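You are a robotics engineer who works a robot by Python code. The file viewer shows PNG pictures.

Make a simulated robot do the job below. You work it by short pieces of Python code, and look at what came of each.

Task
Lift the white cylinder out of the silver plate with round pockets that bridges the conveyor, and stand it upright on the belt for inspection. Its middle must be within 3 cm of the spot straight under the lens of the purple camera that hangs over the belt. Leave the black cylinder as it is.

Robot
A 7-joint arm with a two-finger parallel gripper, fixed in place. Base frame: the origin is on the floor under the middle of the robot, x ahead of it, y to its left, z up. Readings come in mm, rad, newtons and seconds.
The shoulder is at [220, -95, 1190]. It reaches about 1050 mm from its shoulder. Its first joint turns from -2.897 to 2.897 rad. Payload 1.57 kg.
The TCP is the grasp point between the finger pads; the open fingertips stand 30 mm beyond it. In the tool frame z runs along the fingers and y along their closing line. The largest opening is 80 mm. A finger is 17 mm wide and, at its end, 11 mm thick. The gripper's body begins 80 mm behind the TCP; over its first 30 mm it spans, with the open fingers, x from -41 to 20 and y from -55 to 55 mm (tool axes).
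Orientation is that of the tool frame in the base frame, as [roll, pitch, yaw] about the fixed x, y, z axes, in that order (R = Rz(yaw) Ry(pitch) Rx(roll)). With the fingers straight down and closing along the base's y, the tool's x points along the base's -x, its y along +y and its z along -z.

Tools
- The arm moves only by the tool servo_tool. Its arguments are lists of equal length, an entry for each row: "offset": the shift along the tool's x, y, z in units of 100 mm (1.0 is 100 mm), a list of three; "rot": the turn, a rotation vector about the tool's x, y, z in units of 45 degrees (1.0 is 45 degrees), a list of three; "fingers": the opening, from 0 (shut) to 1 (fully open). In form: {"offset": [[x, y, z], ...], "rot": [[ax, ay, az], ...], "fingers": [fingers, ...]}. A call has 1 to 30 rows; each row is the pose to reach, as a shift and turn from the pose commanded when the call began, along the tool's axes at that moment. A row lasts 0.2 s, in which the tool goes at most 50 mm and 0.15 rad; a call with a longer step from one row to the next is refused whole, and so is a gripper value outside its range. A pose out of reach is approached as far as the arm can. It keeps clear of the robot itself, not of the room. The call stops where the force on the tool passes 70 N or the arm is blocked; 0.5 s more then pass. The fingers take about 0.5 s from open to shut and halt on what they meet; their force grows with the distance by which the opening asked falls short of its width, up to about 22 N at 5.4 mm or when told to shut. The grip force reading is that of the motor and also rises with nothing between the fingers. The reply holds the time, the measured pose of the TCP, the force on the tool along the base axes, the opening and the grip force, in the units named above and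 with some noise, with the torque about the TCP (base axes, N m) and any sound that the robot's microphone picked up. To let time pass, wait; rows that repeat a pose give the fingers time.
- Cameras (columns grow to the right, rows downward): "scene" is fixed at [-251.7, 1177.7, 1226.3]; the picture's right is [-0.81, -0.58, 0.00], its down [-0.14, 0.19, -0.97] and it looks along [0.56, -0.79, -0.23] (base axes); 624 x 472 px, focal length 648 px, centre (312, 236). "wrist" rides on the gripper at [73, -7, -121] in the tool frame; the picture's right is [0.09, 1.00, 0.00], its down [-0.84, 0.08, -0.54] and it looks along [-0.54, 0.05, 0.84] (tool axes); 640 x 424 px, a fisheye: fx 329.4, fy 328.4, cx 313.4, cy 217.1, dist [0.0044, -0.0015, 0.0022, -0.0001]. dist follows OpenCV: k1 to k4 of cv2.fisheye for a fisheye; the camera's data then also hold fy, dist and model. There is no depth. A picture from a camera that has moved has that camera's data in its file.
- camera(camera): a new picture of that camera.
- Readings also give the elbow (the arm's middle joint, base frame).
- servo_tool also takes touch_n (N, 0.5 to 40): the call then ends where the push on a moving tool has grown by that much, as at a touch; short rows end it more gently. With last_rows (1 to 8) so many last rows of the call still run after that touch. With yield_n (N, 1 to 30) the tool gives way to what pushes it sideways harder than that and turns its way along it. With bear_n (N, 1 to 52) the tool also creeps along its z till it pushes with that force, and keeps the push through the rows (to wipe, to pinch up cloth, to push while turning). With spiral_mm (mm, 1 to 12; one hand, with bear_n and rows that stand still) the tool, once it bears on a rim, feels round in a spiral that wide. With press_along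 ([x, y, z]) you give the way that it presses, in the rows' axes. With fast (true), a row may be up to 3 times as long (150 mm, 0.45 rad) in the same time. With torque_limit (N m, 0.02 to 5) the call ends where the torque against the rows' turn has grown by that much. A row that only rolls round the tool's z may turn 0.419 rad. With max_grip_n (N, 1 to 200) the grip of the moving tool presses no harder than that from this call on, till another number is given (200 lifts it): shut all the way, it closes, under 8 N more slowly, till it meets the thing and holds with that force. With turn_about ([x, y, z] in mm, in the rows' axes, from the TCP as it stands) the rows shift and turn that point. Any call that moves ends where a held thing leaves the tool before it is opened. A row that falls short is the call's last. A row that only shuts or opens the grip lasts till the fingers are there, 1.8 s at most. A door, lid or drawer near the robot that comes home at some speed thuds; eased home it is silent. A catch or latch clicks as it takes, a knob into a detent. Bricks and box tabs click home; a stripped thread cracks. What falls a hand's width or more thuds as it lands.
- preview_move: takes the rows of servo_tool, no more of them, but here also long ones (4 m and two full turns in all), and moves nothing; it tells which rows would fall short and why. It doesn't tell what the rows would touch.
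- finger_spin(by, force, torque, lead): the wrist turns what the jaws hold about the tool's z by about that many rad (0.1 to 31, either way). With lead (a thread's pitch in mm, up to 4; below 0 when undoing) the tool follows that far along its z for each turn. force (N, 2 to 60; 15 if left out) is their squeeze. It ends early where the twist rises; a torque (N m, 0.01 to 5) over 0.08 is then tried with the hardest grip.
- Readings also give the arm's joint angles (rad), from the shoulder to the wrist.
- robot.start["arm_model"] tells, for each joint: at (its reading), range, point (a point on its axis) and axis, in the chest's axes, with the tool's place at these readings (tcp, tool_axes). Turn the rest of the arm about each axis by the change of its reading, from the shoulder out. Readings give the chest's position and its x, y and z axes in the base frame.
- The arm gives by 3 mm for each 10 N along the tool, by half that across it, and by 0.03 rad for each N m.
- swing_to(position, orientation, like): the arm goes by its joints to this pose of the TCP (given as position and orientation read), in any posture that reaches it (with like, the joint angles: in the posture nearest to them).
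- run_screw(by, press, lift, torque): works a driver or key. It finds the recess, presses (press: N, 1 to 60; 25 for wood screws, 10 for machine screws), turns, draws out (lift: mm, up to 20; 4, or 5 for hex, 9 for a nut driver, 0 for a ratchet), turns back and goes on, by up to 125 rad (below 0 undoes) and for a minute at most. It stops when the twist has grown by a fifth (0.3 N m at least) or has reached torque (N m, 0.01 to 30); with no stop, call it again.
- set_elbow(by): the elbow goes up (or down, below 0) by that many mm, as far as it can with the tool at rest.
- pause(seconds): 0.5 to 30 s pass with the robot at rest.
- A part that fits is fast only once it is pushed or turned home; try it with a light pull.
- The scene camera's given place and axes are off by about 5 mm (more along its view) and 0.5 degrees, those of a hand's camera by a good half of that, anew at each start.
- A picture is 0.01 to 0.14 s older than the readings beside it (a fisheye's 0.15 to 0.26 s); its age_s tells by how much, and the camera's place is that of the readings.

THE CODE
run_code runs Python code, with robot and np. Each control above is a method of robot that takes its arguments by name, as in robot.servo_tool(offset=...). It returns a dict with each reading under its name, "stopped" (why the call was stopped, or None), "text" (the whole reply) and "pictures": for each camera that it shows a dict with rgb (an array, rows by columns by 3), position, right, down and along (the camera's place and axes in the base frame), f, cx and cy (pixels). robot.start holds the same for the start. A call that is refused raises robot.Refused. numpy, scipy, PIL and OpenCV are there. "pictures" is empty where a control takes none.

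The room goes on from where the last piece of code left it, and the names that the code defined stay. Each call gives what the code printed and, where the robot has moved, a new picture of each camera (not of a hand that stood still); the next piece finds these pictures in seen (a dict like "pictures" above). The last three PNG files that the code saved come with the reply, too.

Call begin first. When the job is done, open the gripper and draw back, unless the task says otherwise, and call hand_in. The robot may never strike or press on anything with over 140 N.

Request:
begin()

```text
The code runs in /workdir/runs/start0.
t: 0.0
position: [455.5, 295.8, 1132.3]
orientation: [-3.141, -0.001, -3.141]
ft_force: [0.4, 0.5, 0.5]
wrist_torque: [0.01, 0.01, 0.01]
grip_width: 80.2
grasp_force: 0.1
joint angles: [-1.038, 0.26, -0.012, 2.087, -0.241, 0.925, 0.778]
elbow: [298.6, 34.2, 1598.7]
chest position: [220.3, 0.0, 1189.7]
chest axes: [[1.0, 0.0, -0.0008], [0.0, 1.0, -0.0002], [0.0008, 0.0002, 1.0]]
at 0 s; pictures: scene, wrist
```

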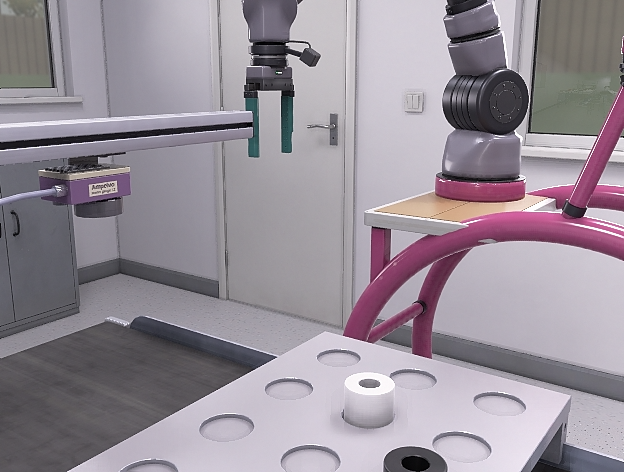

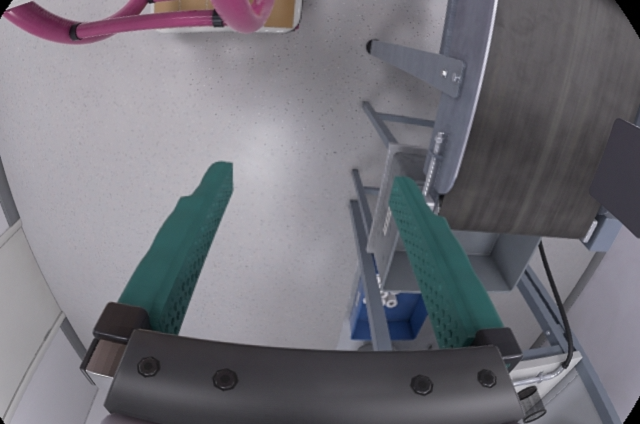

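```python
import cv2
from PIL import Image
s=robot.start
for k,v in s.items():
    if k!='pictures': print(k,v)
for c,p in s['pictures'].items():
    print(c,{k:v for k,v in p.items() if k!='rgb'})
    Image.fromarray(p['rgb']).resize((p['rgb'].shape[1]*2,p['rgb'].shape[0]*2),Image.LANCZOS).save(c+'0.png')
```

```text
stopped None
text t: 0.0
position: [455.5, 295.8, 1132.3]
orientation: [-3.141, -0.001, -3.141]
ft_force: [0.4, 0.5, 0.5]
wrist_torque: [0.01, 0.01, 0.01]
grip_width: 80.2
grasp_force: 0.1
joint angles: [-1.038, 0.26, -0.012, 2.087, -0.241, 0.925, 0.778]
elbow: [298.6, 34.2, 1598.7]
chest position: [220.3, 0.0, 1189.7]
chest axes: [[1.0, 0.0, -0.0008], [0.0, 1.0, -0.0002], [0.0008, 0.0002, 1.0]]
t 0.0
position [455.5, 295.8, 1132.3]
orientation [-3.141, -0.001, -3.141]
ft_force [0.4, 0.5, 0.5]
wrist_torque [0.01, 0.01, 0.01]
grip_width 80.2
grasp_force 0.1
joint angles [-1.038, 0.26, -0.012, 2.087, -0.241, 0.925, 0.778]
elbow [298.6, 34.2, 1598.7]
chest position [220.3, 0.0, 1189.7]
chest axes [[1.0, 0.0, -0.0008], [0.0, 1.0, -0.0002], [0.0008, 0.0002, 1.0]]
arm_model {'at': [-1.03847, 0.26023, -0.01222, 2.08741, -0.24051, 0.92572, 0.77929], 'range': [[-2.86234, 2.86234], [-1.46608, 2.05949], [-2.56563, 2.56563], [0.03491, 2.56563], [-2.86234, 2.86234], [-2.86234, 2.86234], [-3.00197, 3.00197]], 'point': [[-0.8, -95.2, -149.4], [-0.9, -95.2, 0.6], [16.0, -66.4, 126.6], [75.8, 34.5, 410.2], [136.3, 134.0, 352.8], [233.7, 293.7, 169.2], [233.7, 293.7, 99.2]], 'axis': [[0.0008, 0.0002, -1.0], [-0.8616, 0.5075, -0.0006], [0.1298, 0.2215, 0.9665], [-0.8556, 0.5176, -0.0037], [0.3716, 0.6092, -0.7006], [-0.608, 0.6161, -0.5007], [0.001, 0.0002, -1.0]], 'slides': [False, False, False, False, False, False, False], 'tcp': [233.9, 293.7, -55.8], 'tool_axes': [[-1.0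, 0.0, -0.001], [0.0, 1.0, 0.0002], [0.001, 0.0002, -1.0]]}
scene {'position': array([-251.7, 1177.7, 1226.3]), 'right': array([-0.8142, -0.5806,  0.    ]), 'down': array([-0.136 ,  0.1908, -0.9722]), 'along': array([ 0.5644, -0.7915, -0.2343]), 'f': 648.4, 'cx': 312.0, 'cy': 236.0, 'age_s': 0.026}
wrist {'position': array([ 382. ,  286.4, 1254.1]), 'right': array([-9.270e-02,  9.957e-01,  7.000e-04]), 'down': array([0.8374, 0.0775, 0.5411]), 'along': array([ 0.5387,  0.0507, -0.841 ]), 'f': 329.4, 'cx': 313.4, 'cy': 217.1, 'fy': 328.4, 'dist': array([ 0.0044, -0.0015,  0.0022, -0.0001]), 'model': 'fisheye', 'age_s': 0.201}
at 0 s; pictures: scene0.png, wrist0.png
```

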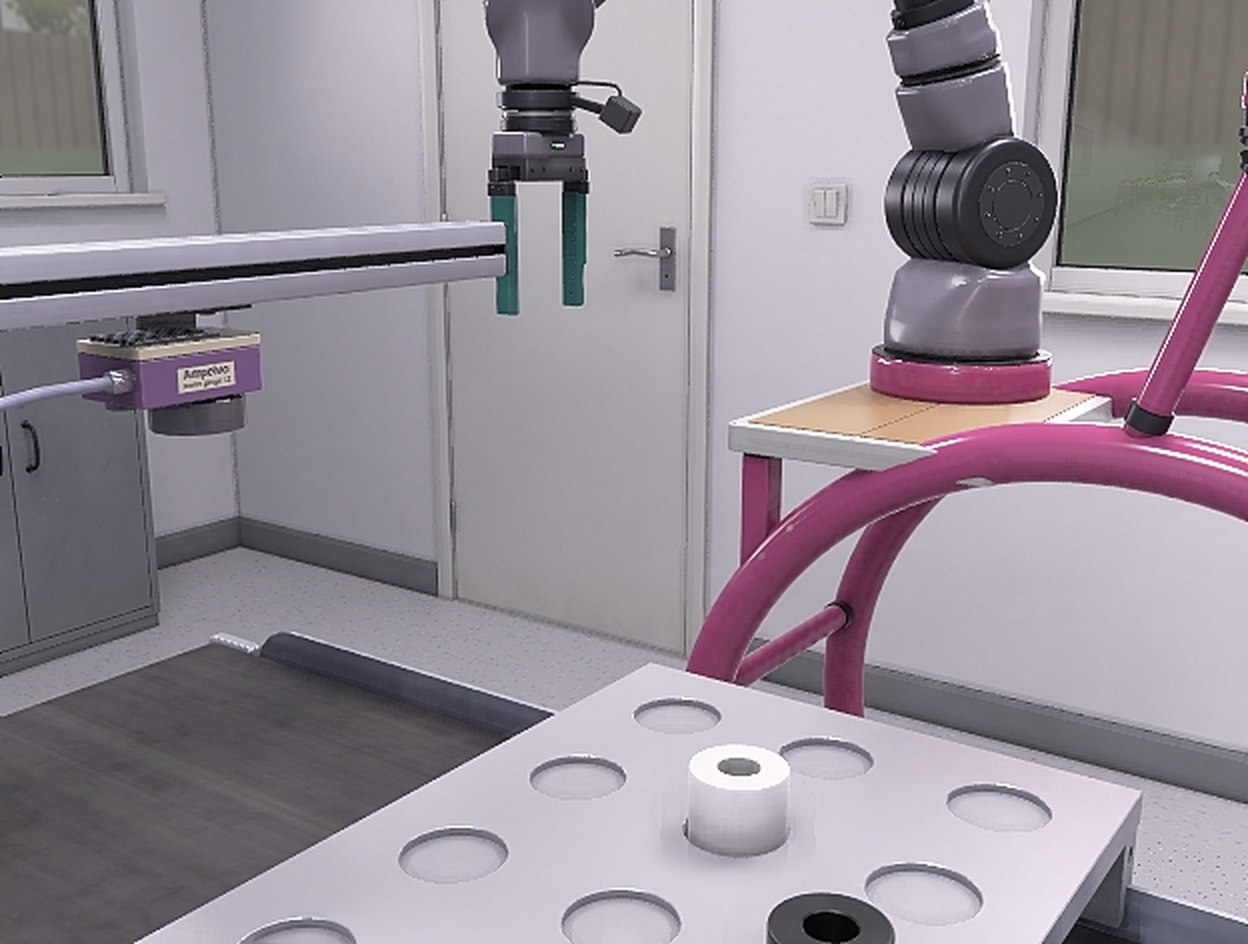

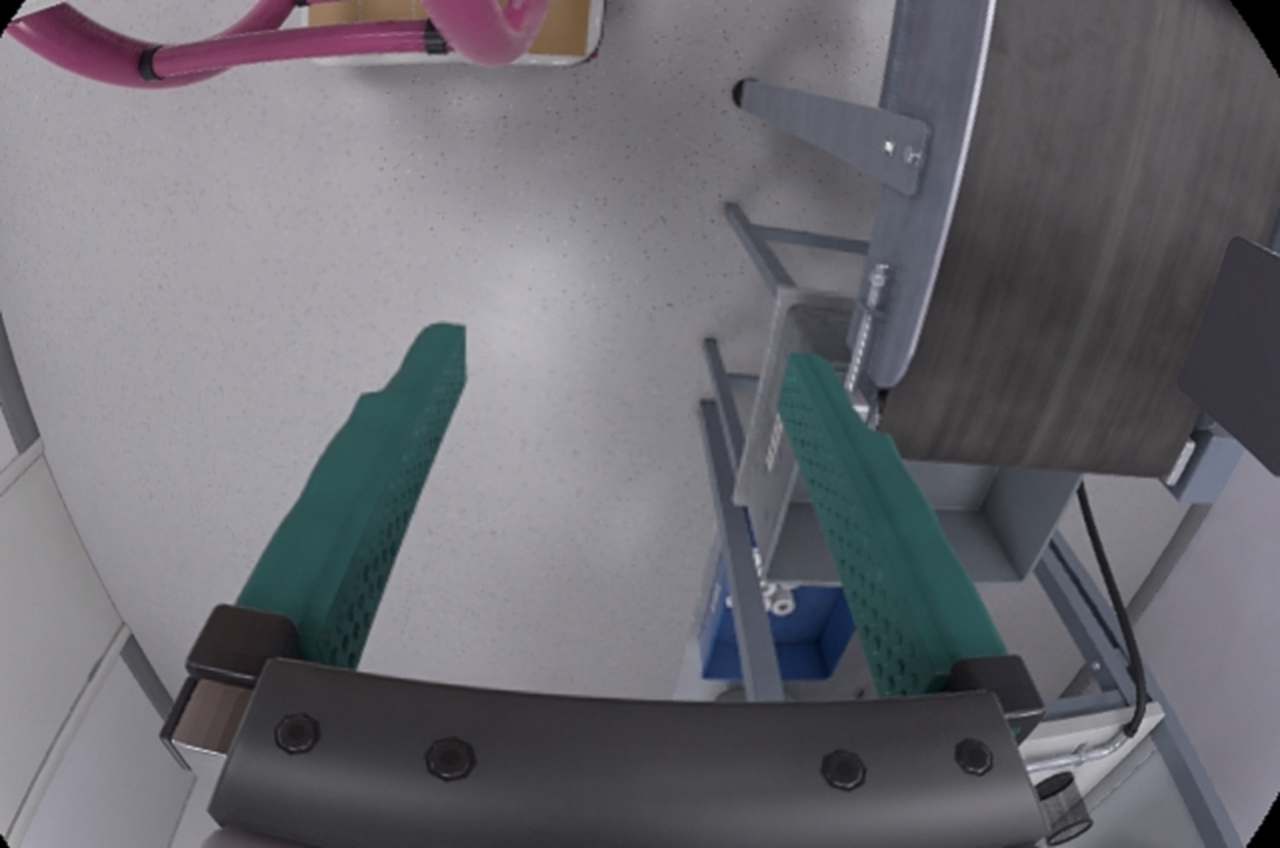

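```python
from scipy.spatial.transform import Rotation as Rot
def Rm(o): return Rot.from_euler('xyz',o).as_matrix()
def ray(p,u,v):
    if p.get('model')=='fisheye':
        K=np.array([[p['f'],0,p['cx']],[0,p['fy'],p['cy']],[0,0,1.]])
        xd=(u-p['cx'])/p['f']; yd=(v-p['cy'])/p['fy']; td=np.hypot(xd,yd); th=td; k=p['dist']
        for _ in range(20):
            th=td/(1+k[0]*th**2+k[1]*th**4+k[2]*th**6+k[3]*th**8)
        c=np.array([np.sin(th)*xd/max(td,1e-9),np.sin(th)*yd/max(td,1e-9),np.cos(th)])
    else:
        c=np.array([(u-p['cx'])/p['f'],(v-p['cy'])/p['f'],1.])
    d=c[0]*np.array(p['right'])+c[1]*np.array(p['down'])+c[2]*np.array(p['along'])
    return np.array(p['position'],float),d/np.linalg.norm(d)
def proj(p,X):
    d=np.array(X,float)-p['position']; c=np.array([d@p['right'],d@p['down'],d@p['along']])
    if p.get('model')=='fisheye':
        r=np.hypot(c[0],c[1]); th=np.arctan2(r,c[2]); k=p['dist']
        td=th*(1+k[0]*th**2+k[1]*th**4+k[2]*th**6+k[3]*th**8)
        return np.array([p['cx']+p['f']*td*c[0]/r,p['cy']+p['fy']*td*c[1]/r])
    return np.array([p['cx']+p['f']*c[0]/c[2],p['cy']+p['f']*c[1]/c[2]])
def tri(obs):
    A=np.zeros((3,3));b=np.zeros(3)
    for p,u,v in obs:
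        o,d=ray(p,u,v);M=np.eye(3)-np.outer(d,d);A+=M;b+=M@o
    X=np.linalg.solve(A,b)
    return X.round(1),[ (proj(p,X)-[u,v]).round(1) for p,u,v in obs]
def onz(p,u,v,z):
    o,d=ray(p,u,v); return (o+d*(z-o[2])/d[2]).round(1)
cur={'p':np.array(s['position'],float),'R':Rm(s['orientation']),'g':1.0}
def Rdown(yaw_deg,tilt_deg=0):
    # yaw 0: start pose; camera looks along yaw direction; tilt swings fingers toward that direction
    return Rot.from_euler('z',yaw_deg,degrees=True).as_matrix()@Rot.from_euler('y',-tilt_deg,degrees=True).as_matrix()@np.diag([-1.,1,-1])
def rows(P,R=None,g=None,step=30,rstep=0.12,hold=1):
    P=np.array(P,float); R0=cur['R']; R=R0 if R is None else R; g=cur['g'] if g is None else g
    d=R0.T@(P-cur['p']); rv=Rot.from_matrix(R0.T@R).as_rotvec()
    n=int(max(1,np.ceil(np.linalg.norm(d)/step),np.ceil(np.linalg.norm(rv)/rstep)))
    fr=[(i+1)/n for i in range(n)]+[1]*hold
    return dict(offset=[list(d*f/100) for f in fr],rot=[list(rv*f/(np.pi/4)) for f in fr],fingers=[g]*len(fr)),P,R,g
def show(r):
    print({k:r.get(k) for k in ['t','position','orientation','ft_force','wrist_torque','grip_width','grasp_force','joint angles','elbow','stopped']})
    for l in r['text'].split('\n'):
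        if 'sound' in l.lower() or 'short' in l.lower(): print(l)
def move(P,R=None,g=None,step=30,rstep=0.12,hold=1,**kw):
    a,P,R,g=rows(P,R,g,step,rstep,hold)
    r=robot.servo_tool(**a,**kw); show(r)
    if r['stopped'] or np.linalg.norm(np.array(r['position'])-P)>8:
        print('!!',r['text']); cur.update(p=np.array(r['position'],float),R=Rm(r['orientation']),g=g)
    else: cur.update(p=P,R=R,g=g)
    return r
def prev(P,R=None):
    a,_,_,_=rows(P,R,None,45,0.14,0); print(robot.preview_move(**a)['text'])
pics={'s0':s['pictures']['scene'],'w0':s['pictures']['wrist']}
def snap(name,cam='wrist',sc=2,save=True):
    p=robot.camera(camera=cam)['pictures'][cam]; pics[name]=p
    if save: Image.fromarray(p['rgb']).resize((p['rgb'].shape[1]*sc,p['rgb'].shape[0]*sc),Image.LANCZOS).save(name+'.png')
    return p
prev([400,330,1300],Rdown(90))
move([455,296,1300])
move([350,380,1300],Rdown(90))
robot.pause(seconds=0.5)
snap('w1')
```

```text
every row is in reach
{'t': 2.5, 'position': [454.7, 295.5, 1301.1], 'orientation': [-3.141, -0.002, -3.141], 'ft_force': [0.4, 0.6, -1.2], 'wrist_torque': [0.04, 0.04, 0.02], 'grip_width': 80.2, 'grasp_force': 0.0, 'joint angles': [-1.023, 0.086, 0.009, 1.831, -0.419, 1.452, 0.613], 'elbow': [258.2, -30.4, 1619.8], 'stopped': None}
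{'t': 5.7, 'position': [348.6, 378.7, 1300.4], 'orientation': [-3.14, -0.002, -1.572], 'ft_force': [-0.1, -0.7, 0.8], 'wrist_torque': [0.01, 0.02, -0.02], 'grip_width': 80.2, 'grasp_force': 0.1, 'joint angles': [-1.08, 0.171, 0.264, 1.733, -0.478, 1.478, -0.642], 'elbow': [263.3, 7.1, 1614.6], 'stopped': None}
at 6 s; pictures: scene, wrist, w1.png
```

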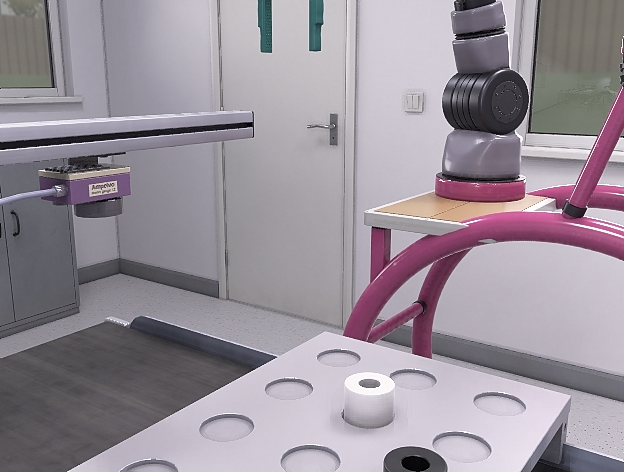

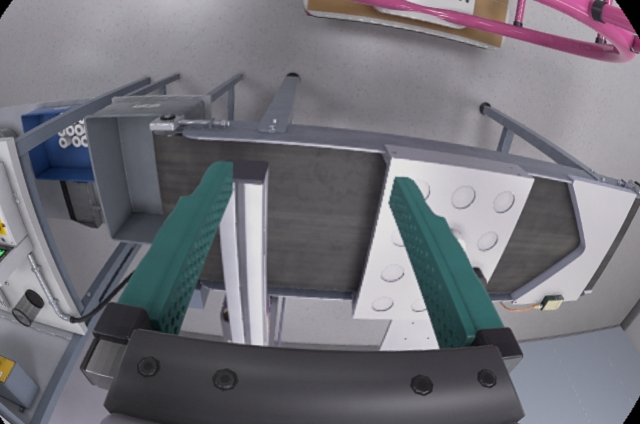

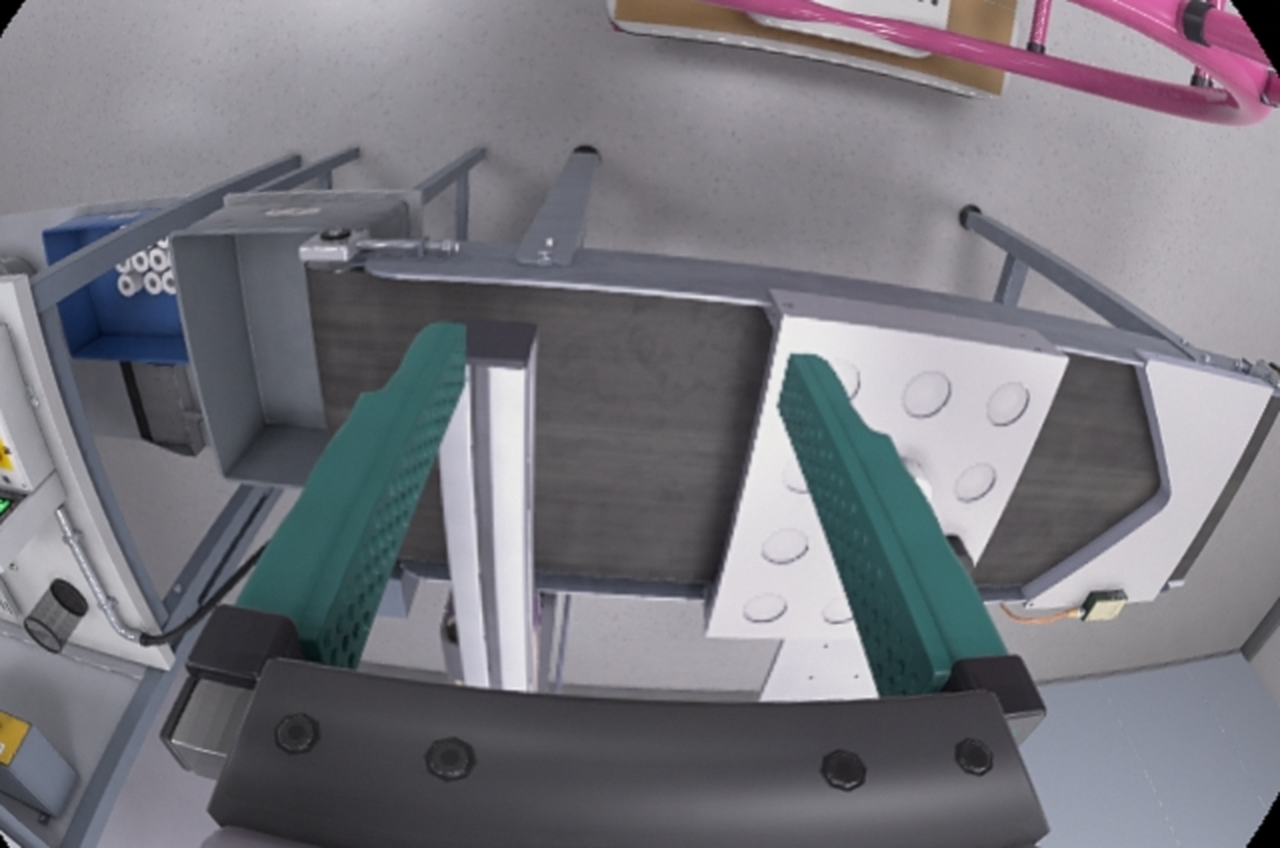

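```python
move([220,470,1280]); robot.pause(seconds=0.5); snap('w2')
move([50,520,1230]); robot.pause(seconds=0.5); snap('w3')
```

```text
{'t': 8.3, 'position': [219.4, 466.7, 1281.0], 'orientation': [-3.141, -0.002, -1.574], 'ft_force': [-0.1, -0.5, 0.4], 'wrist_torque': [0.01, 0.0, 0.0], 'grip_width': 80.2, 'grasp_force': 0.0, 'joint angles': [-1.346, 0.353, 0.304, 1.541, -0.55, 1.504, -0.339], 'elbow': [247.8, 92.7, 1581.0], 'stopped': None}
{'t': 10.8, 'position': [48.6, 518.5, 1229.5], 'orientation': [-3.139, -0.002, -1.574], 'ft_force': [-0.5, -0.3, -0.6], 'wrist_torque': [-0.01, -0.06, 0.04], 'grip_width': 80.2, 'grasp_force': 0.0, 'joint angles': [-1.623, 0.56, 0.349, 1.358, -0.63, 1.496, -0.019], 'elbow': [192.0, 167.9, 1538.1], 'stopped': None}
at 11 s; pictures: scene, wrist, w2.png, w3.png
```

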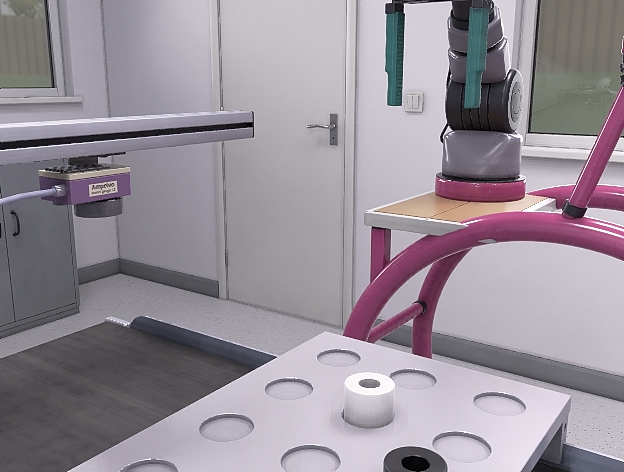

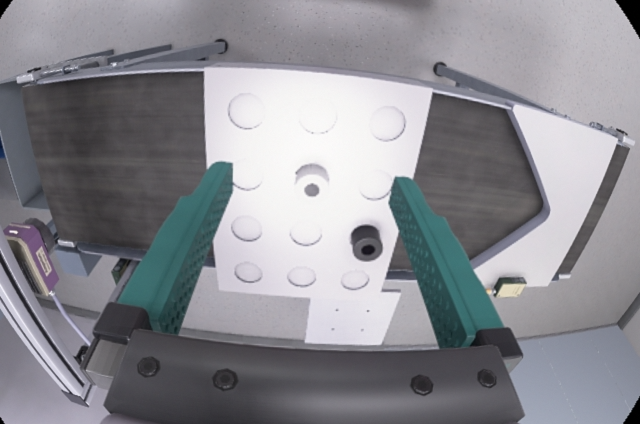

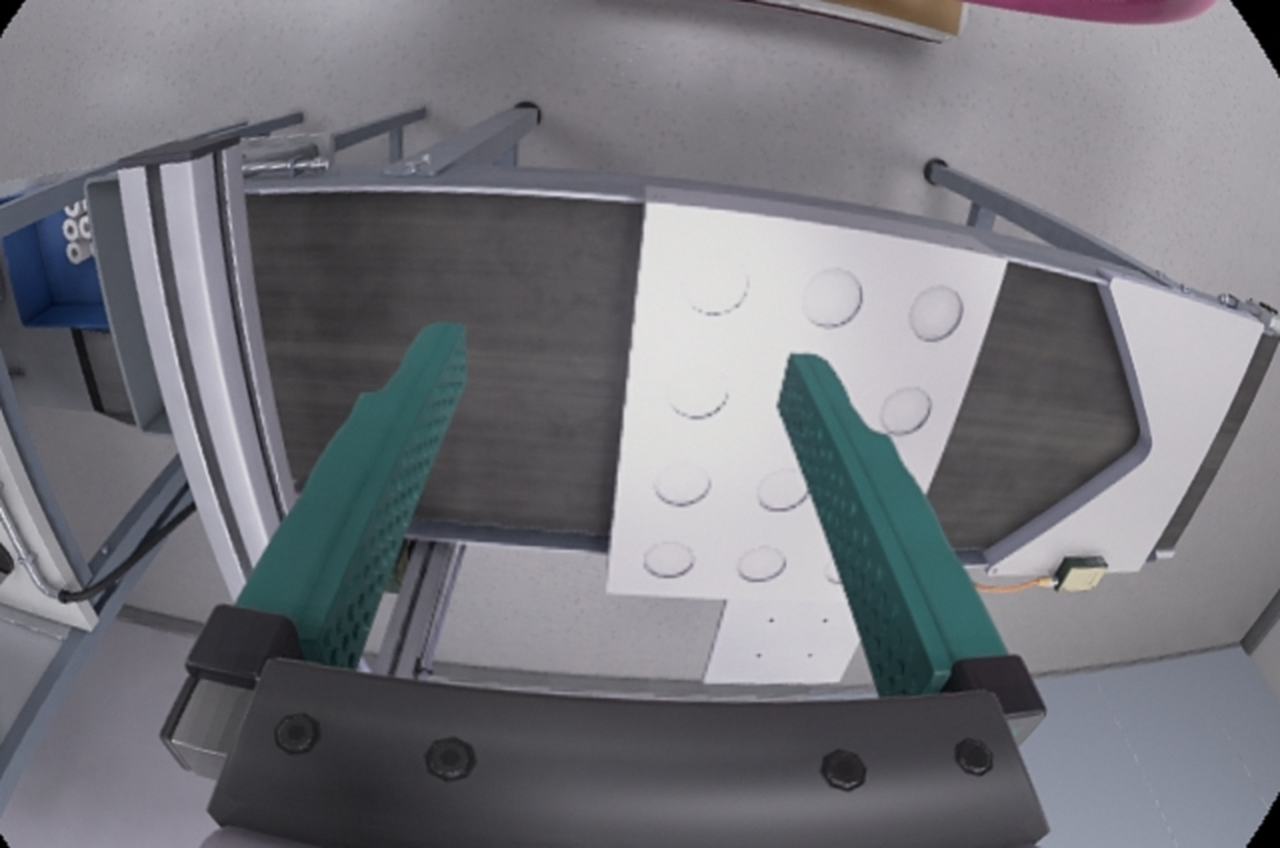

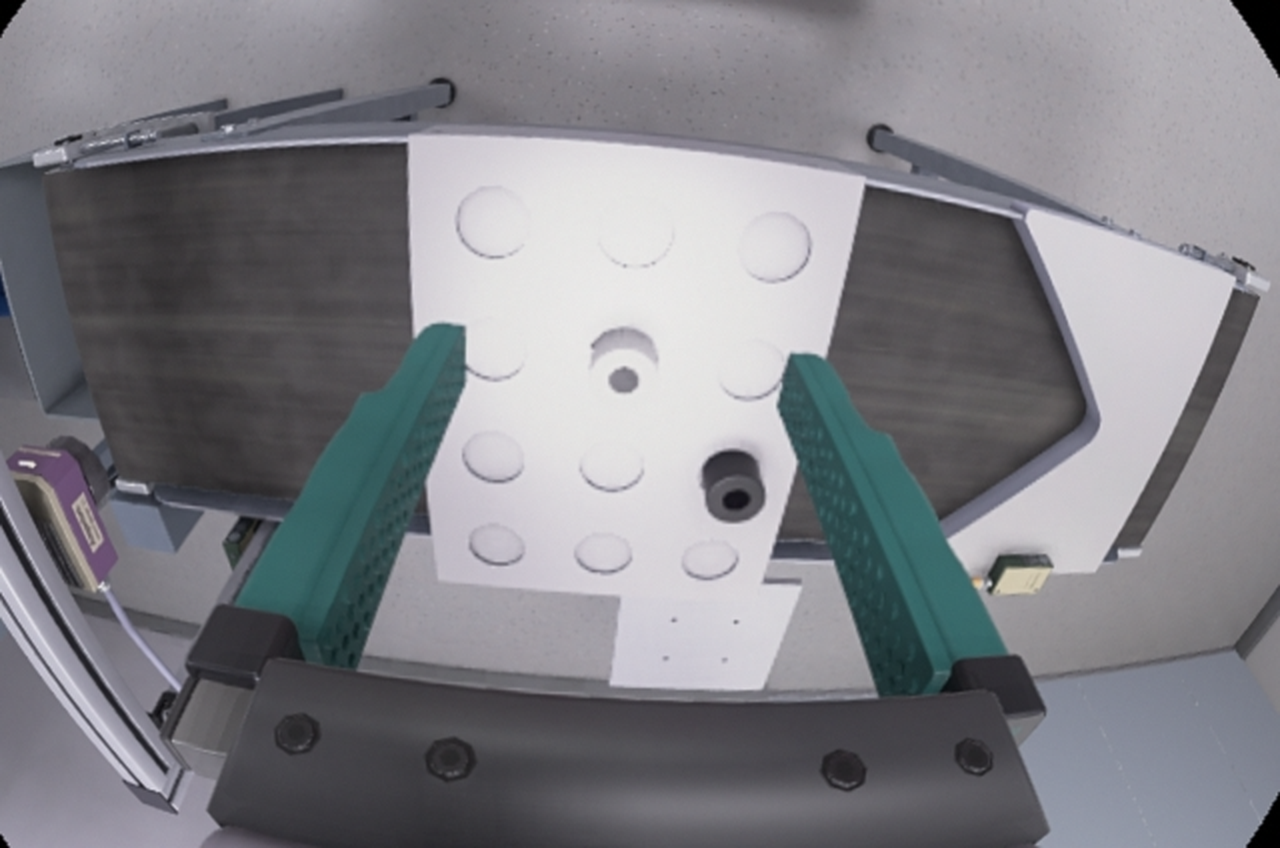

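```python
P=pics
def h(n,u,v): return (P[n],(u+.5)/2-.5,(v+.5)/2-.5)
print('white top',tri([h('s0',739,767),h('w3',624,380)]))
print('black top',tri([h('s0',830,925),h('w3',736,498)]))
print('plate corner near +x',tri([h('s0',651,663),h('w3',409,137),h('w2',646,202),h('w1',783,317)]))
print('plate corner near -x',tri([h('s0',1141,792),h('w3',864,178),h('w2',1007,262),h('w1',1064,355)]))
print('plate corner far +x',tri([h('w3',439,580),h('w2',608,592),h('w1',706,636)]))
print('pocket 00',tri([h('s0',677,715),h('w3',492,221),h('w2',717,285)]))
print('pocket 02',tri([h('s0',999,807),h('w3',775,246),h('w2',936,313),h('w1',1007,403)]))
print('lens',tri([h('s0',197,425),h('w3',85,462)]))
print('beam end top -x',tri([h('s0',505,224),h('w1',530,367),h('w2',192,160)]))
print('belt end near',tri([h('s0',216,643),h('w1',306,262),h('w3',46,175)]))
```

```text
white top (array([ 41.2, 666.1, 935.2]), [array([2.2, 0.6]), array([-1.4,  0.6])])
black top (array([-57.9, 764. , 936.4]), [array([3.1, 0.5]), array([-1.4,  0.4])])
plate corner near +x (array([203.7, 504.7, 899. ]), [array([1.7, 0.5]), array([-0.9,  0. ]), array([-0.2,  0.5]), array([-0.3,  0.1])])
plate corner near -x (array([-112.1,  504.4,  899.6]), [array([3. , 0.6]), array([-2.4, -0.4]), array([-1.5, -1.6]), array([1.5, 1.9])])
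plate corner far +x (array([202.8, 925.5, 896.8]), [array([ 0.4, -0.3]), array([-0.6, -0.2]), array([0.3, 0.4])])
pocket 00 (array([141.9, 565.9, 900.3]), [array([2.5, 0.2]), array([-0.4,  1.1]), array([-1.3, -0.2])])
pocket 02 (array([-56.9, 564.6, 900.4]), [array([3.3, 0.2]), array([-1.9, -0. ]), array([-0.7, -0.4]), array([0.3, 0.7])])
lens (array([ 420.5,  688.8, 1064.3]), [array([1.4, 1.8]), array([-1.2,  1.4])])
beam end top -x (array([ 387.8,  429.3, 1180.1]), [array([ 1.8, -0.1]), array([-3.6,  0. ]), array([1.5, 1.9])])
belt end near (array([666.3, 515. , 812.7]), [array([-2.1,  0.5]), array([2. , 1.5]), array([-1.4, -2.6])])
at 11 s; pictures: none, as the robot has not moved
```

```python
am=s['arm_model']; CH=np.array(s['chest position']); CA=np.array(s['chest axes']).T
def fk(q):
    T=np.eye(4); pts=[]
    for i in range(7):
        p=np.array(am['point'][i]); a=np.array(am['axis'][i]); a=a/np.linalg.norm(a)
        pts.append((T@np.r_[p,1])[:3])
        R=Rot.from_rotvec(a*(q[i]-am['at'][i])).as_matrix(); M=np.eye(4); M[:3,:3]=R; M[:3,3]=p-R@p; T=T@M
    pts.append((T@np.r_[am['tcp'],1])[:3])
    return np.array([CH+CA@p for p in pts]), CA@T[:3,:3]@np.array(am['tool_axes']).T
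print(fk([-1.623, 0.56, 0.349, 1.358, -0.63, 1.496, -0.019]))
prev([200,620,1080],Rdown(30,45))
prev([410,683,860],Rdown(30,45))
prev([41,656,930],Rdown(90,45))
r=move([200,620,1100],Rdown(30,45)); robot.pause(seconds=0.5); snap('w4'); print(fk(r['joint angles'])[0].round())
```

```text
(array([[ 219.38048   ,  -95.22988   , 1040.31968   ],
       [ 219.3806052 ,  -95.19382471, 1190.31976   ],
       [ 215.78899228,  -26.11218411, 1300.80001013],
       [ 191.80952217,  166.76972848, 1538.30243441],
       [ 147.14507644,  288.6726211 , 1538.12302285],
       [  47.44473165,  517.16278464, 1457.17920264],
       [  47.68007516,  517.01176641, 1387.17973736],
       [  48.32210606,  516.85237517, 1232.18096728]]), array([[-0.00310389, -0.99998776,  0.00394124],
       [-0.99999485,  0.00309876, -0.00131803],
       [ 0.0013058 , -0.0039453 , -0.99999222]]))
every row is in reach
every row is in reach
every row is in reach
{'t': 13.9, 'position': [199.5, 617.3, 1100.6], 'orientation': [3.136, 0.788, -2.621], 'ft_force': [-0.4, -0.4, -0.1], 'wrist_torque': [0.01, -0.02, 0.0], 'grip_width': 80.2, 'grasp_force': 0.1, 'joint angles': [-2.004, 0.782, -0.288, 1.506, -1.058, 0.937, 1.606], 'elbow': [87.7, 210.4, 1471.1], 'stopped': None}
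[[ 219.  -95. 1040.]
 [ 219.  -95. 1190.]
 [ 181.  -12. 1283.]
 [  90.  213. 1471.]
 [  72.  332. 1424.]
 [  60.  536. 1260.]
 [ 102.  561. 1210.]
 [ 197.  617. 1101.]]
at 14 s; pictures: scene, wrist, w4.png
```

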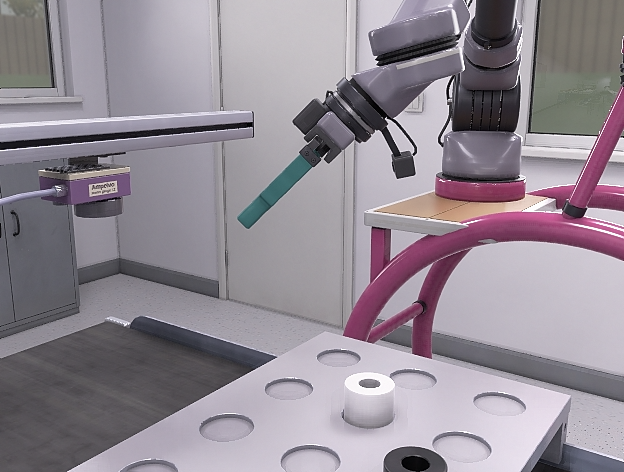

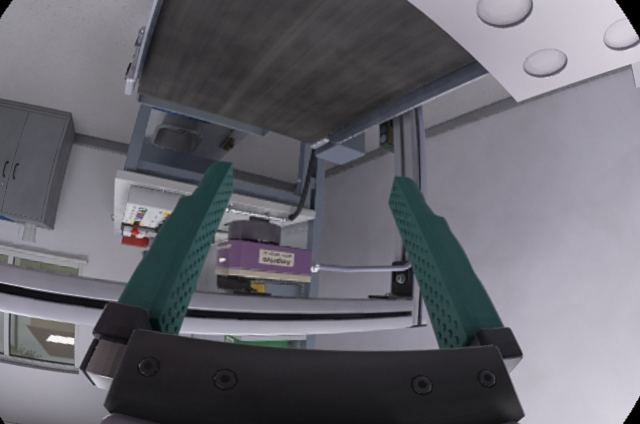

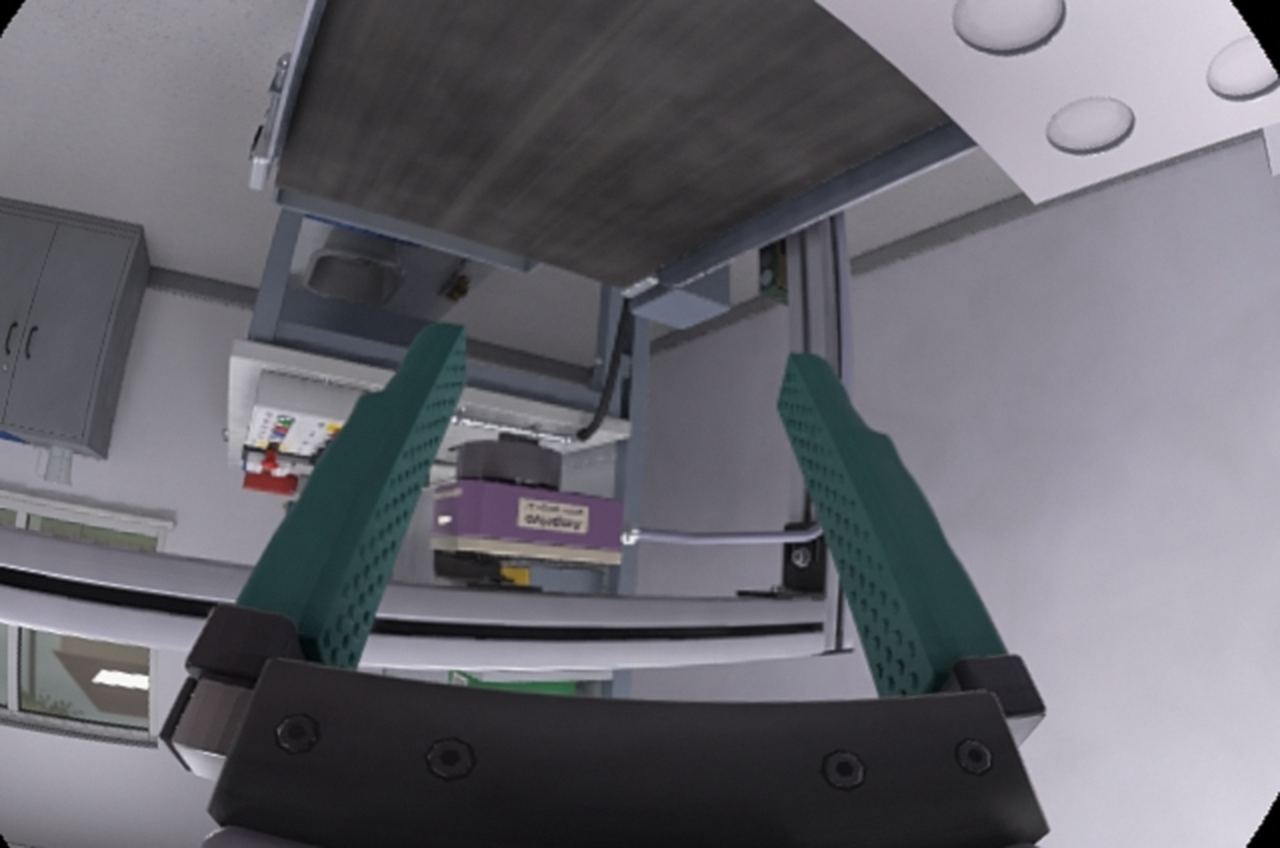

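```python
print('lens',tri([h('s0',197,426),h('w4',509,449)]))
print('pink joint',tri([h('s0',1150,418),h('w1',1195,20)]))
r=move([300,670,980],Rdown(20,45)); robot.pause(seconds=0.5); snap('w5'); print(fk(r['joint angles'])[0].round())
```

```text
lens (array([ 424.7,  687.8, 1066.8]), [array([-0.2, -1.1]), array([ 0.3, -1.3])])
pink joint (array([ -20.3,  176.4, 1040.2]), [array([ 0.8, -0.7]), array([-0.9, -0. ])])
{'t': 16.1, 'position': [296.4, 666.9, 981.6], 'orientation': [3.141, 0.787, -2.797], 'ft_force': [-0.7, 0.7, -0.1], 'wrist_torque': [-0.01, 0.0, -0.02], 'grip_width': 80.2, 'grasp_force': 0.1, 'joint angles': [-1.836, 1.075, -0.295, 1.253, -0.991, 0.935, 1.644], 'elbow': [127.8, 296.6, 1363.7], 'stopped': None}
[[ 219.  -95. 1040.]
 [ 219.  -95. 1190.]
 [ 189.   15. 1252.]
 [ 126.  295. 1363.]
 [ 125.  414. 1312.]
 [ 146.  612. 1141.]
 [ 193.  629. 1092.]
 [ 296.  666.  982.]]
at 17 s; pictures: scene, wrist, w5.png
```

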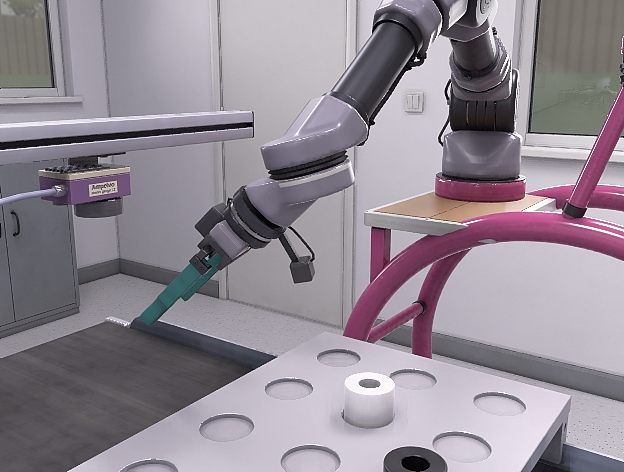

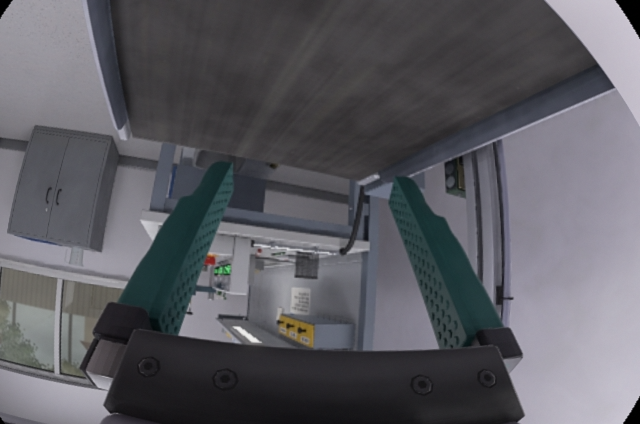

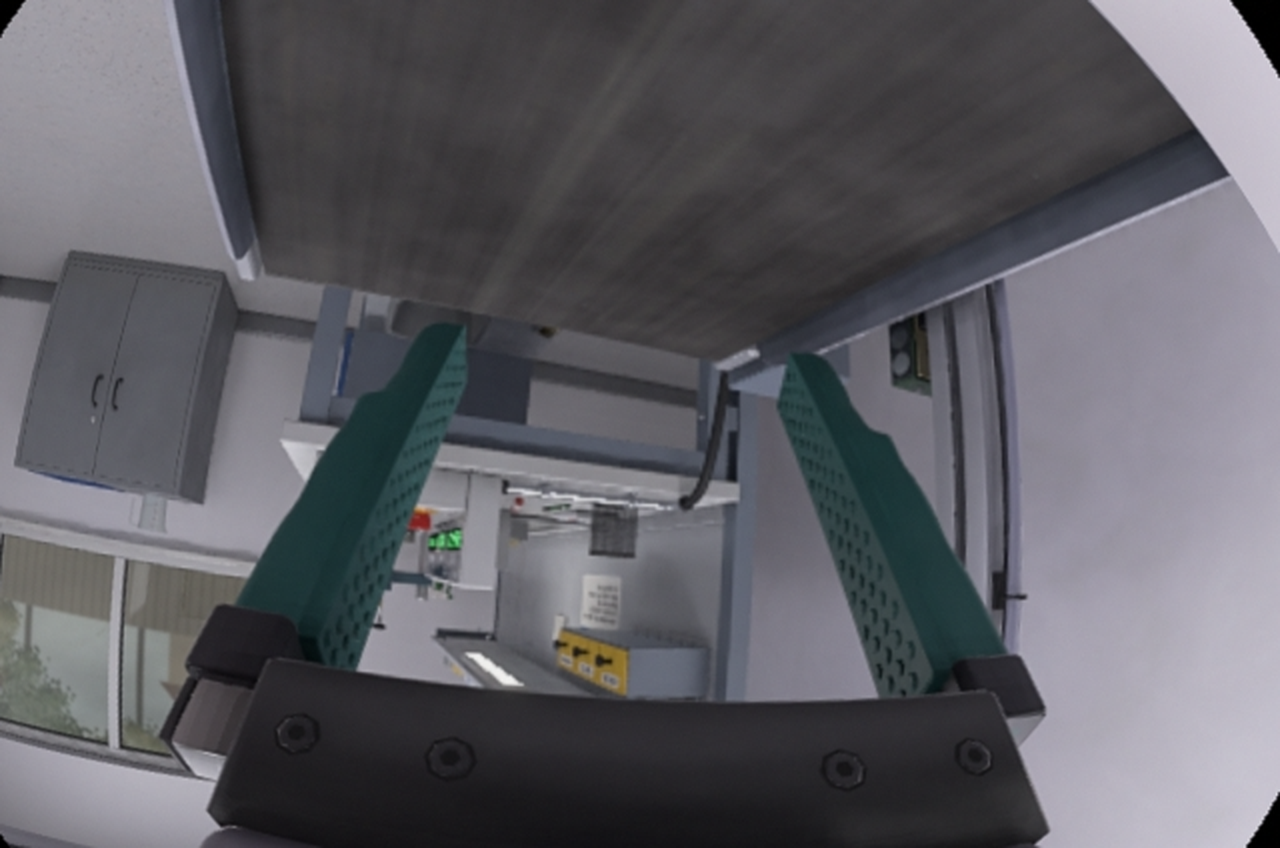

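```python
print('belt near end',tri([h('s0',216,643),h('w5',263,272),h('w4',277,186)]))
print('belt far end',tri([h('w5',712,360),h('w4',622,287),h('w3',112,482)]))
def crop(n,u,v,w=60,sc=6,marks=()):
    im=P[n]['rgb']; u0=int(max(0,u-w)); v0=int(max(0,v-w))
    c=np.zeros((2*w,2*w,3),np.uint8); t=im[v0:v0+2*w,u0:u0+2*w]; c[:t.shape[0],:t.shape[1]]=t
    c=cv2.resize(c,None,fx=sc,fy=sc,interpolation=cv2.INTER_CUBIC)
    for X in marks:
        q=(proj(P[n],X)-[u0,v0]+.5)*sc-.5; cv2.circle(c,(int(q[0]),int(q[1])),2,(0,255,0),-1)
    return c
def circ(c,r,n=24): return [np.array(c)+r*np.array([np.cos(a),np.sin(a),0]) for a in np.linspace(0,2*np.pi,n,endpoint=False)]
L=[423,688,1066]; mk=circ(L,29)+[L]
Image.fromarray(np.hstack([crop(n,*proj(P[n],L),w=45,sc=5,marks=mk) for n in ['s0','w3','w4']])).save('lens.png')
```

```text
belt near end (array([662.6, 512.1, 815.3]), [array([ 0.5, -0.9]), array([3.2, 1. ]), array([-1.7, -1.6])])
belt far end (array([709.6, 931.8, 796. ]), [array([2.8, 0.1]), array([-0.4,  1.2]), array([-0.4, -2.1])])
at 17 s; pictures: lens.png
```

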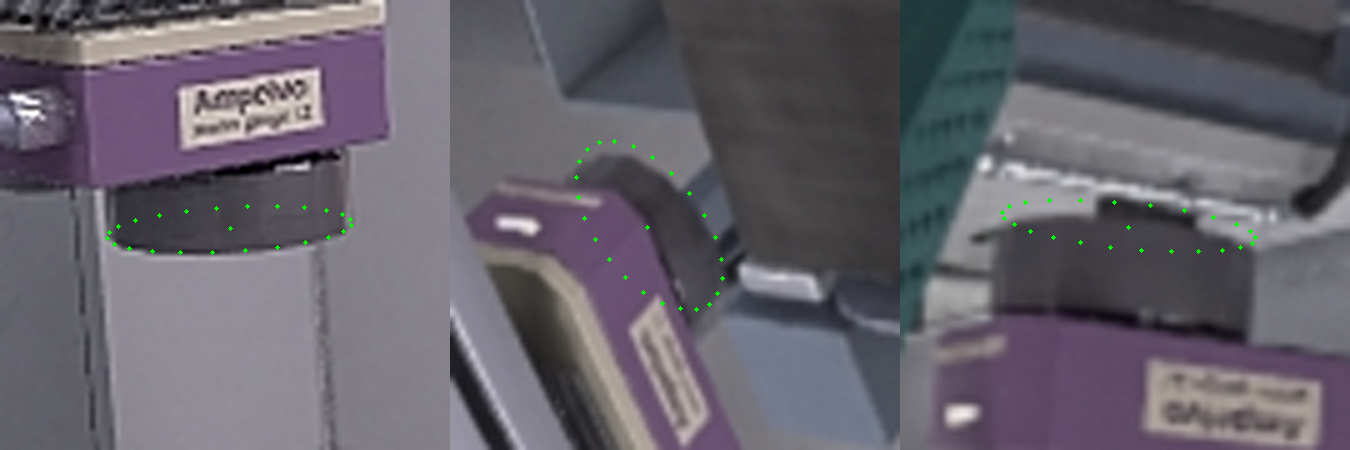

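```python
move([230,630,1050],Rdown(45,45))
r=move([41,590,1020],Rdown(90,45)); robot.pause(seconds=0.5); snap('w6'); print(fk(r['joint angles'])[0].round())
r=move([41,600,975]); robot.pause(seconds=0.5); snap('w7'); print(fk(r['joint angles'])[0].round())
```

```text
{'t': 17.8, 'position': [227.2, 628.6, 1051.1], 'orientation': [-3.14, 0.789, -2.352], 'ft_force': [0.6, -0.8, 0.1], 'wrist_torque': [0.0, 0.0, 0.02], 'grip_width': 80.2, 'grasp_force': 0.1, 'joint angles': [-1.97, 0.803, -0.337, 1.641, -1.169, 0.55, 1.742], 'elbow': [102.6, 222.8, 1465.6], 'stopped': None}
{'t': 19.7, 'position': [38.4, 588.2, 1021.8], 'orientation': [3.141, 0.784, -1.573], 'ft_force': [0.3, -0.7, -0.7], 'wrist_torque': [0.03, -0.02, -0.05], 'grip_width': 80.2, 'grasp_force': 0.1, 'joint angles': [-1.944, 0.724, -0.056, 1.869, -2.417, 0.333, 2.538], 'elbow': [107.2, 202.8, 1489.8], 'stopped': None}
[[ 219.  -95. 1040.]
 [ 219.  -95. 1190.]
 [ 188.  -15. 1288.]
 [ 105.  202. 1489.]
 [  76.  297. 1405.]
 [  40.  429. 1182.]
 [  40.  478. 1132.]
 [  40.  588. 1023.]]
{'t': 21.2, 'position': [41.3, 601.1, 975.2], 'orientation': [3.139, 0.784, -1.575], 'ft_force': [0.6, 0.0, -0.1], 'wrist_torque': [-0.01, -0.02, 0.04], 'grip_width': 80.2, 'grasp_force': 0.0, 'joint angles': [-1.855, 0.826, 0.052, 1.824, -2.484, 0.426, 2.508], 'elbow': [120.0, 236.6, 1453.2], 'stopped': None}
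[[ 219.  -95. 1040.]
 [ 219.  -95. 1190.]
 [ 193.   -3. 1279.]
 [ 120.  237. 1455.]
 [  87.  325. 1366.]
 [  40.  440. 1135.]
 [  40.  490. 1085.]
 [  40.  599.  976.]]
at 22 s; pictures: scene, wrist, w6.png, w7.png
```

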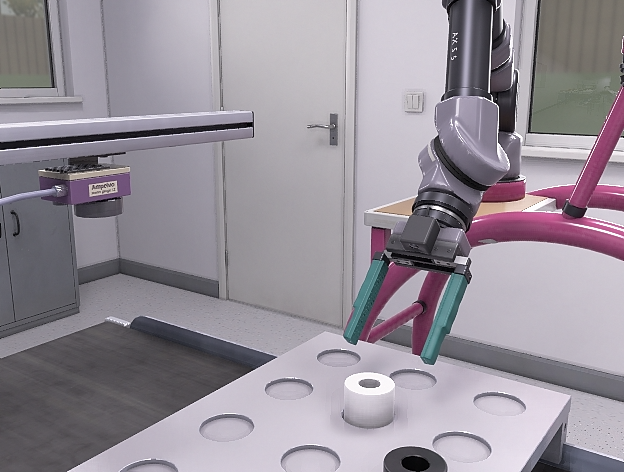

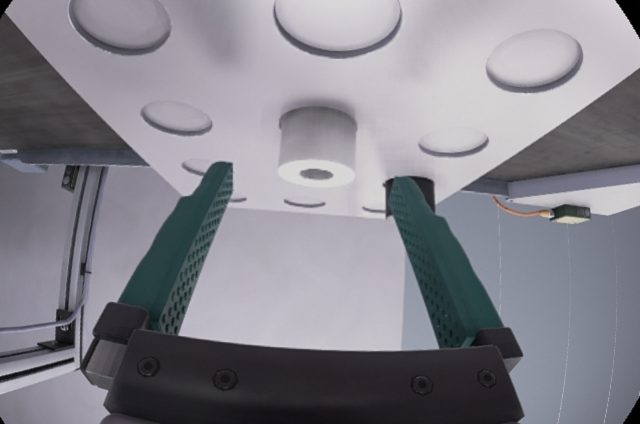

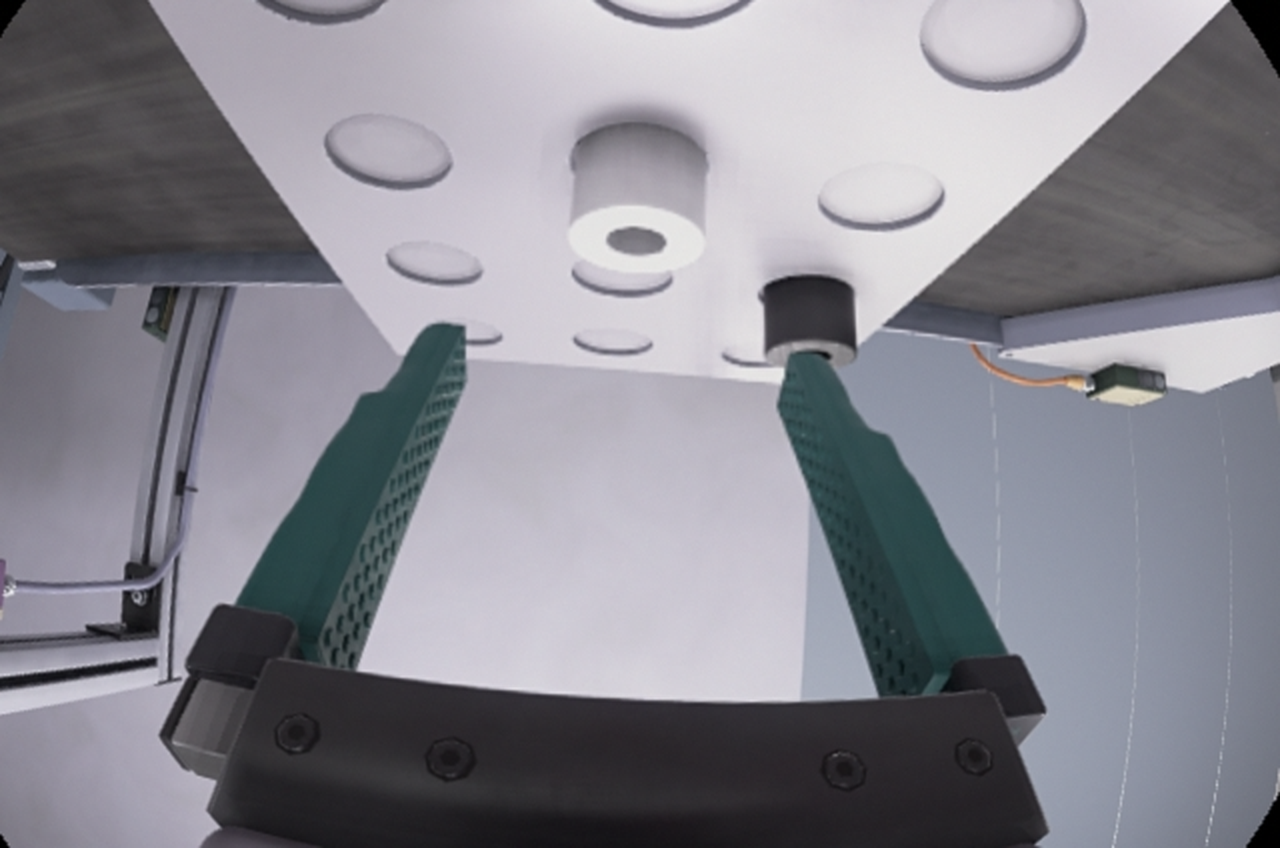

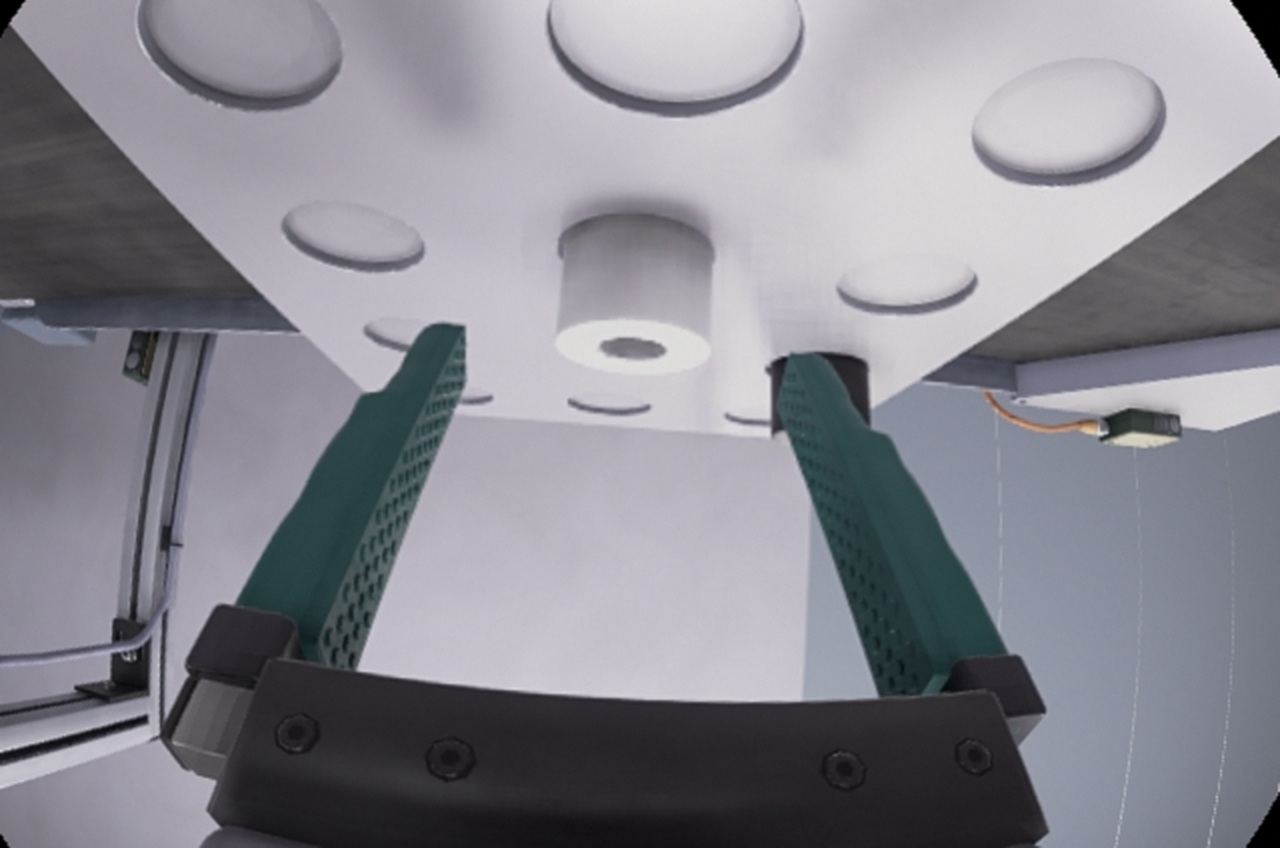

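```python
print(tri([h('w3',624,380),h('w6',636,240),h('w7',632,347)]))
print(tri([h('s0',739,767),h('w3',624,380),h('w6',636,240),h('w7',632,347)]))
print('pocket',tri([h('w3',751,369),h('w6',881,197),h('w7',907,283),h('w2',906,411)]))
az=np.radians(55); dh=np.array([np.cos(az),np.sin(az),0])
r=move(np.array([41,666,985])-55*dh,Rdown(55,45),rstep=0.08); robot.pause(seconds=0.5); snap('w8'); print(fk(r['joint angles'])[0].round())
```

```text
(array([ 38. , 665.3, 934.3]), [array([ 0.9, -0.1]), array([-0.1,  0.7]), array([-1.7, -0.9])])
(array([ 39.2, 666.1, 934.5]), [array([3.9, 1.7]), array([-0. ,  0.5]), array([-1.9,  1.4]), array([-3.7, -0.3])])
pocket (array([-61.5, 665.5, 898.3]), [array([1.1, 0.2]), array([-1. ,  0.2]), array([-2.9, -0.4]), array([ 0.7, -0.6])])
{'t': 23.7, 'position': [9.7, 618.5, 984.7], 'orientation': [3.14, 0.78, -2.185], 'ft_force': [-0.7, 0.2, 0.6], 'wrist_torque': [0.0, -0.01, 0.03], 'grip_width': 80.2, 'grasp_force': 0.1, 'joint angles': [-2.023, 0.944, 0.04, 1.491, -1.497, 0.866, 1.864], 'elbow': [56.3, 241.9, 1412.1], 'stopped': None}
[[ 2.190e+02 -9.500e+01  1.040e+03]
 [ 2.190e+02 -9.500e+01  1.190e+03]
 [ 1.730e+02 -0.000e+00  1.267e+03]
 [ 5.400e+01  2.420e+02  1.412e+03]
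 [ 1.000e+00  3.400e+02  1.345e+03]
 [-8.300e+01  4.880e+02  1.146e+03]
 [-5.400e+01  5.280e+02  1.096e+03]
 [ 9.000e+00  6.170e+02  9.860e+02]]
at 24 s; pictures: scene, wrist, w8.png
```

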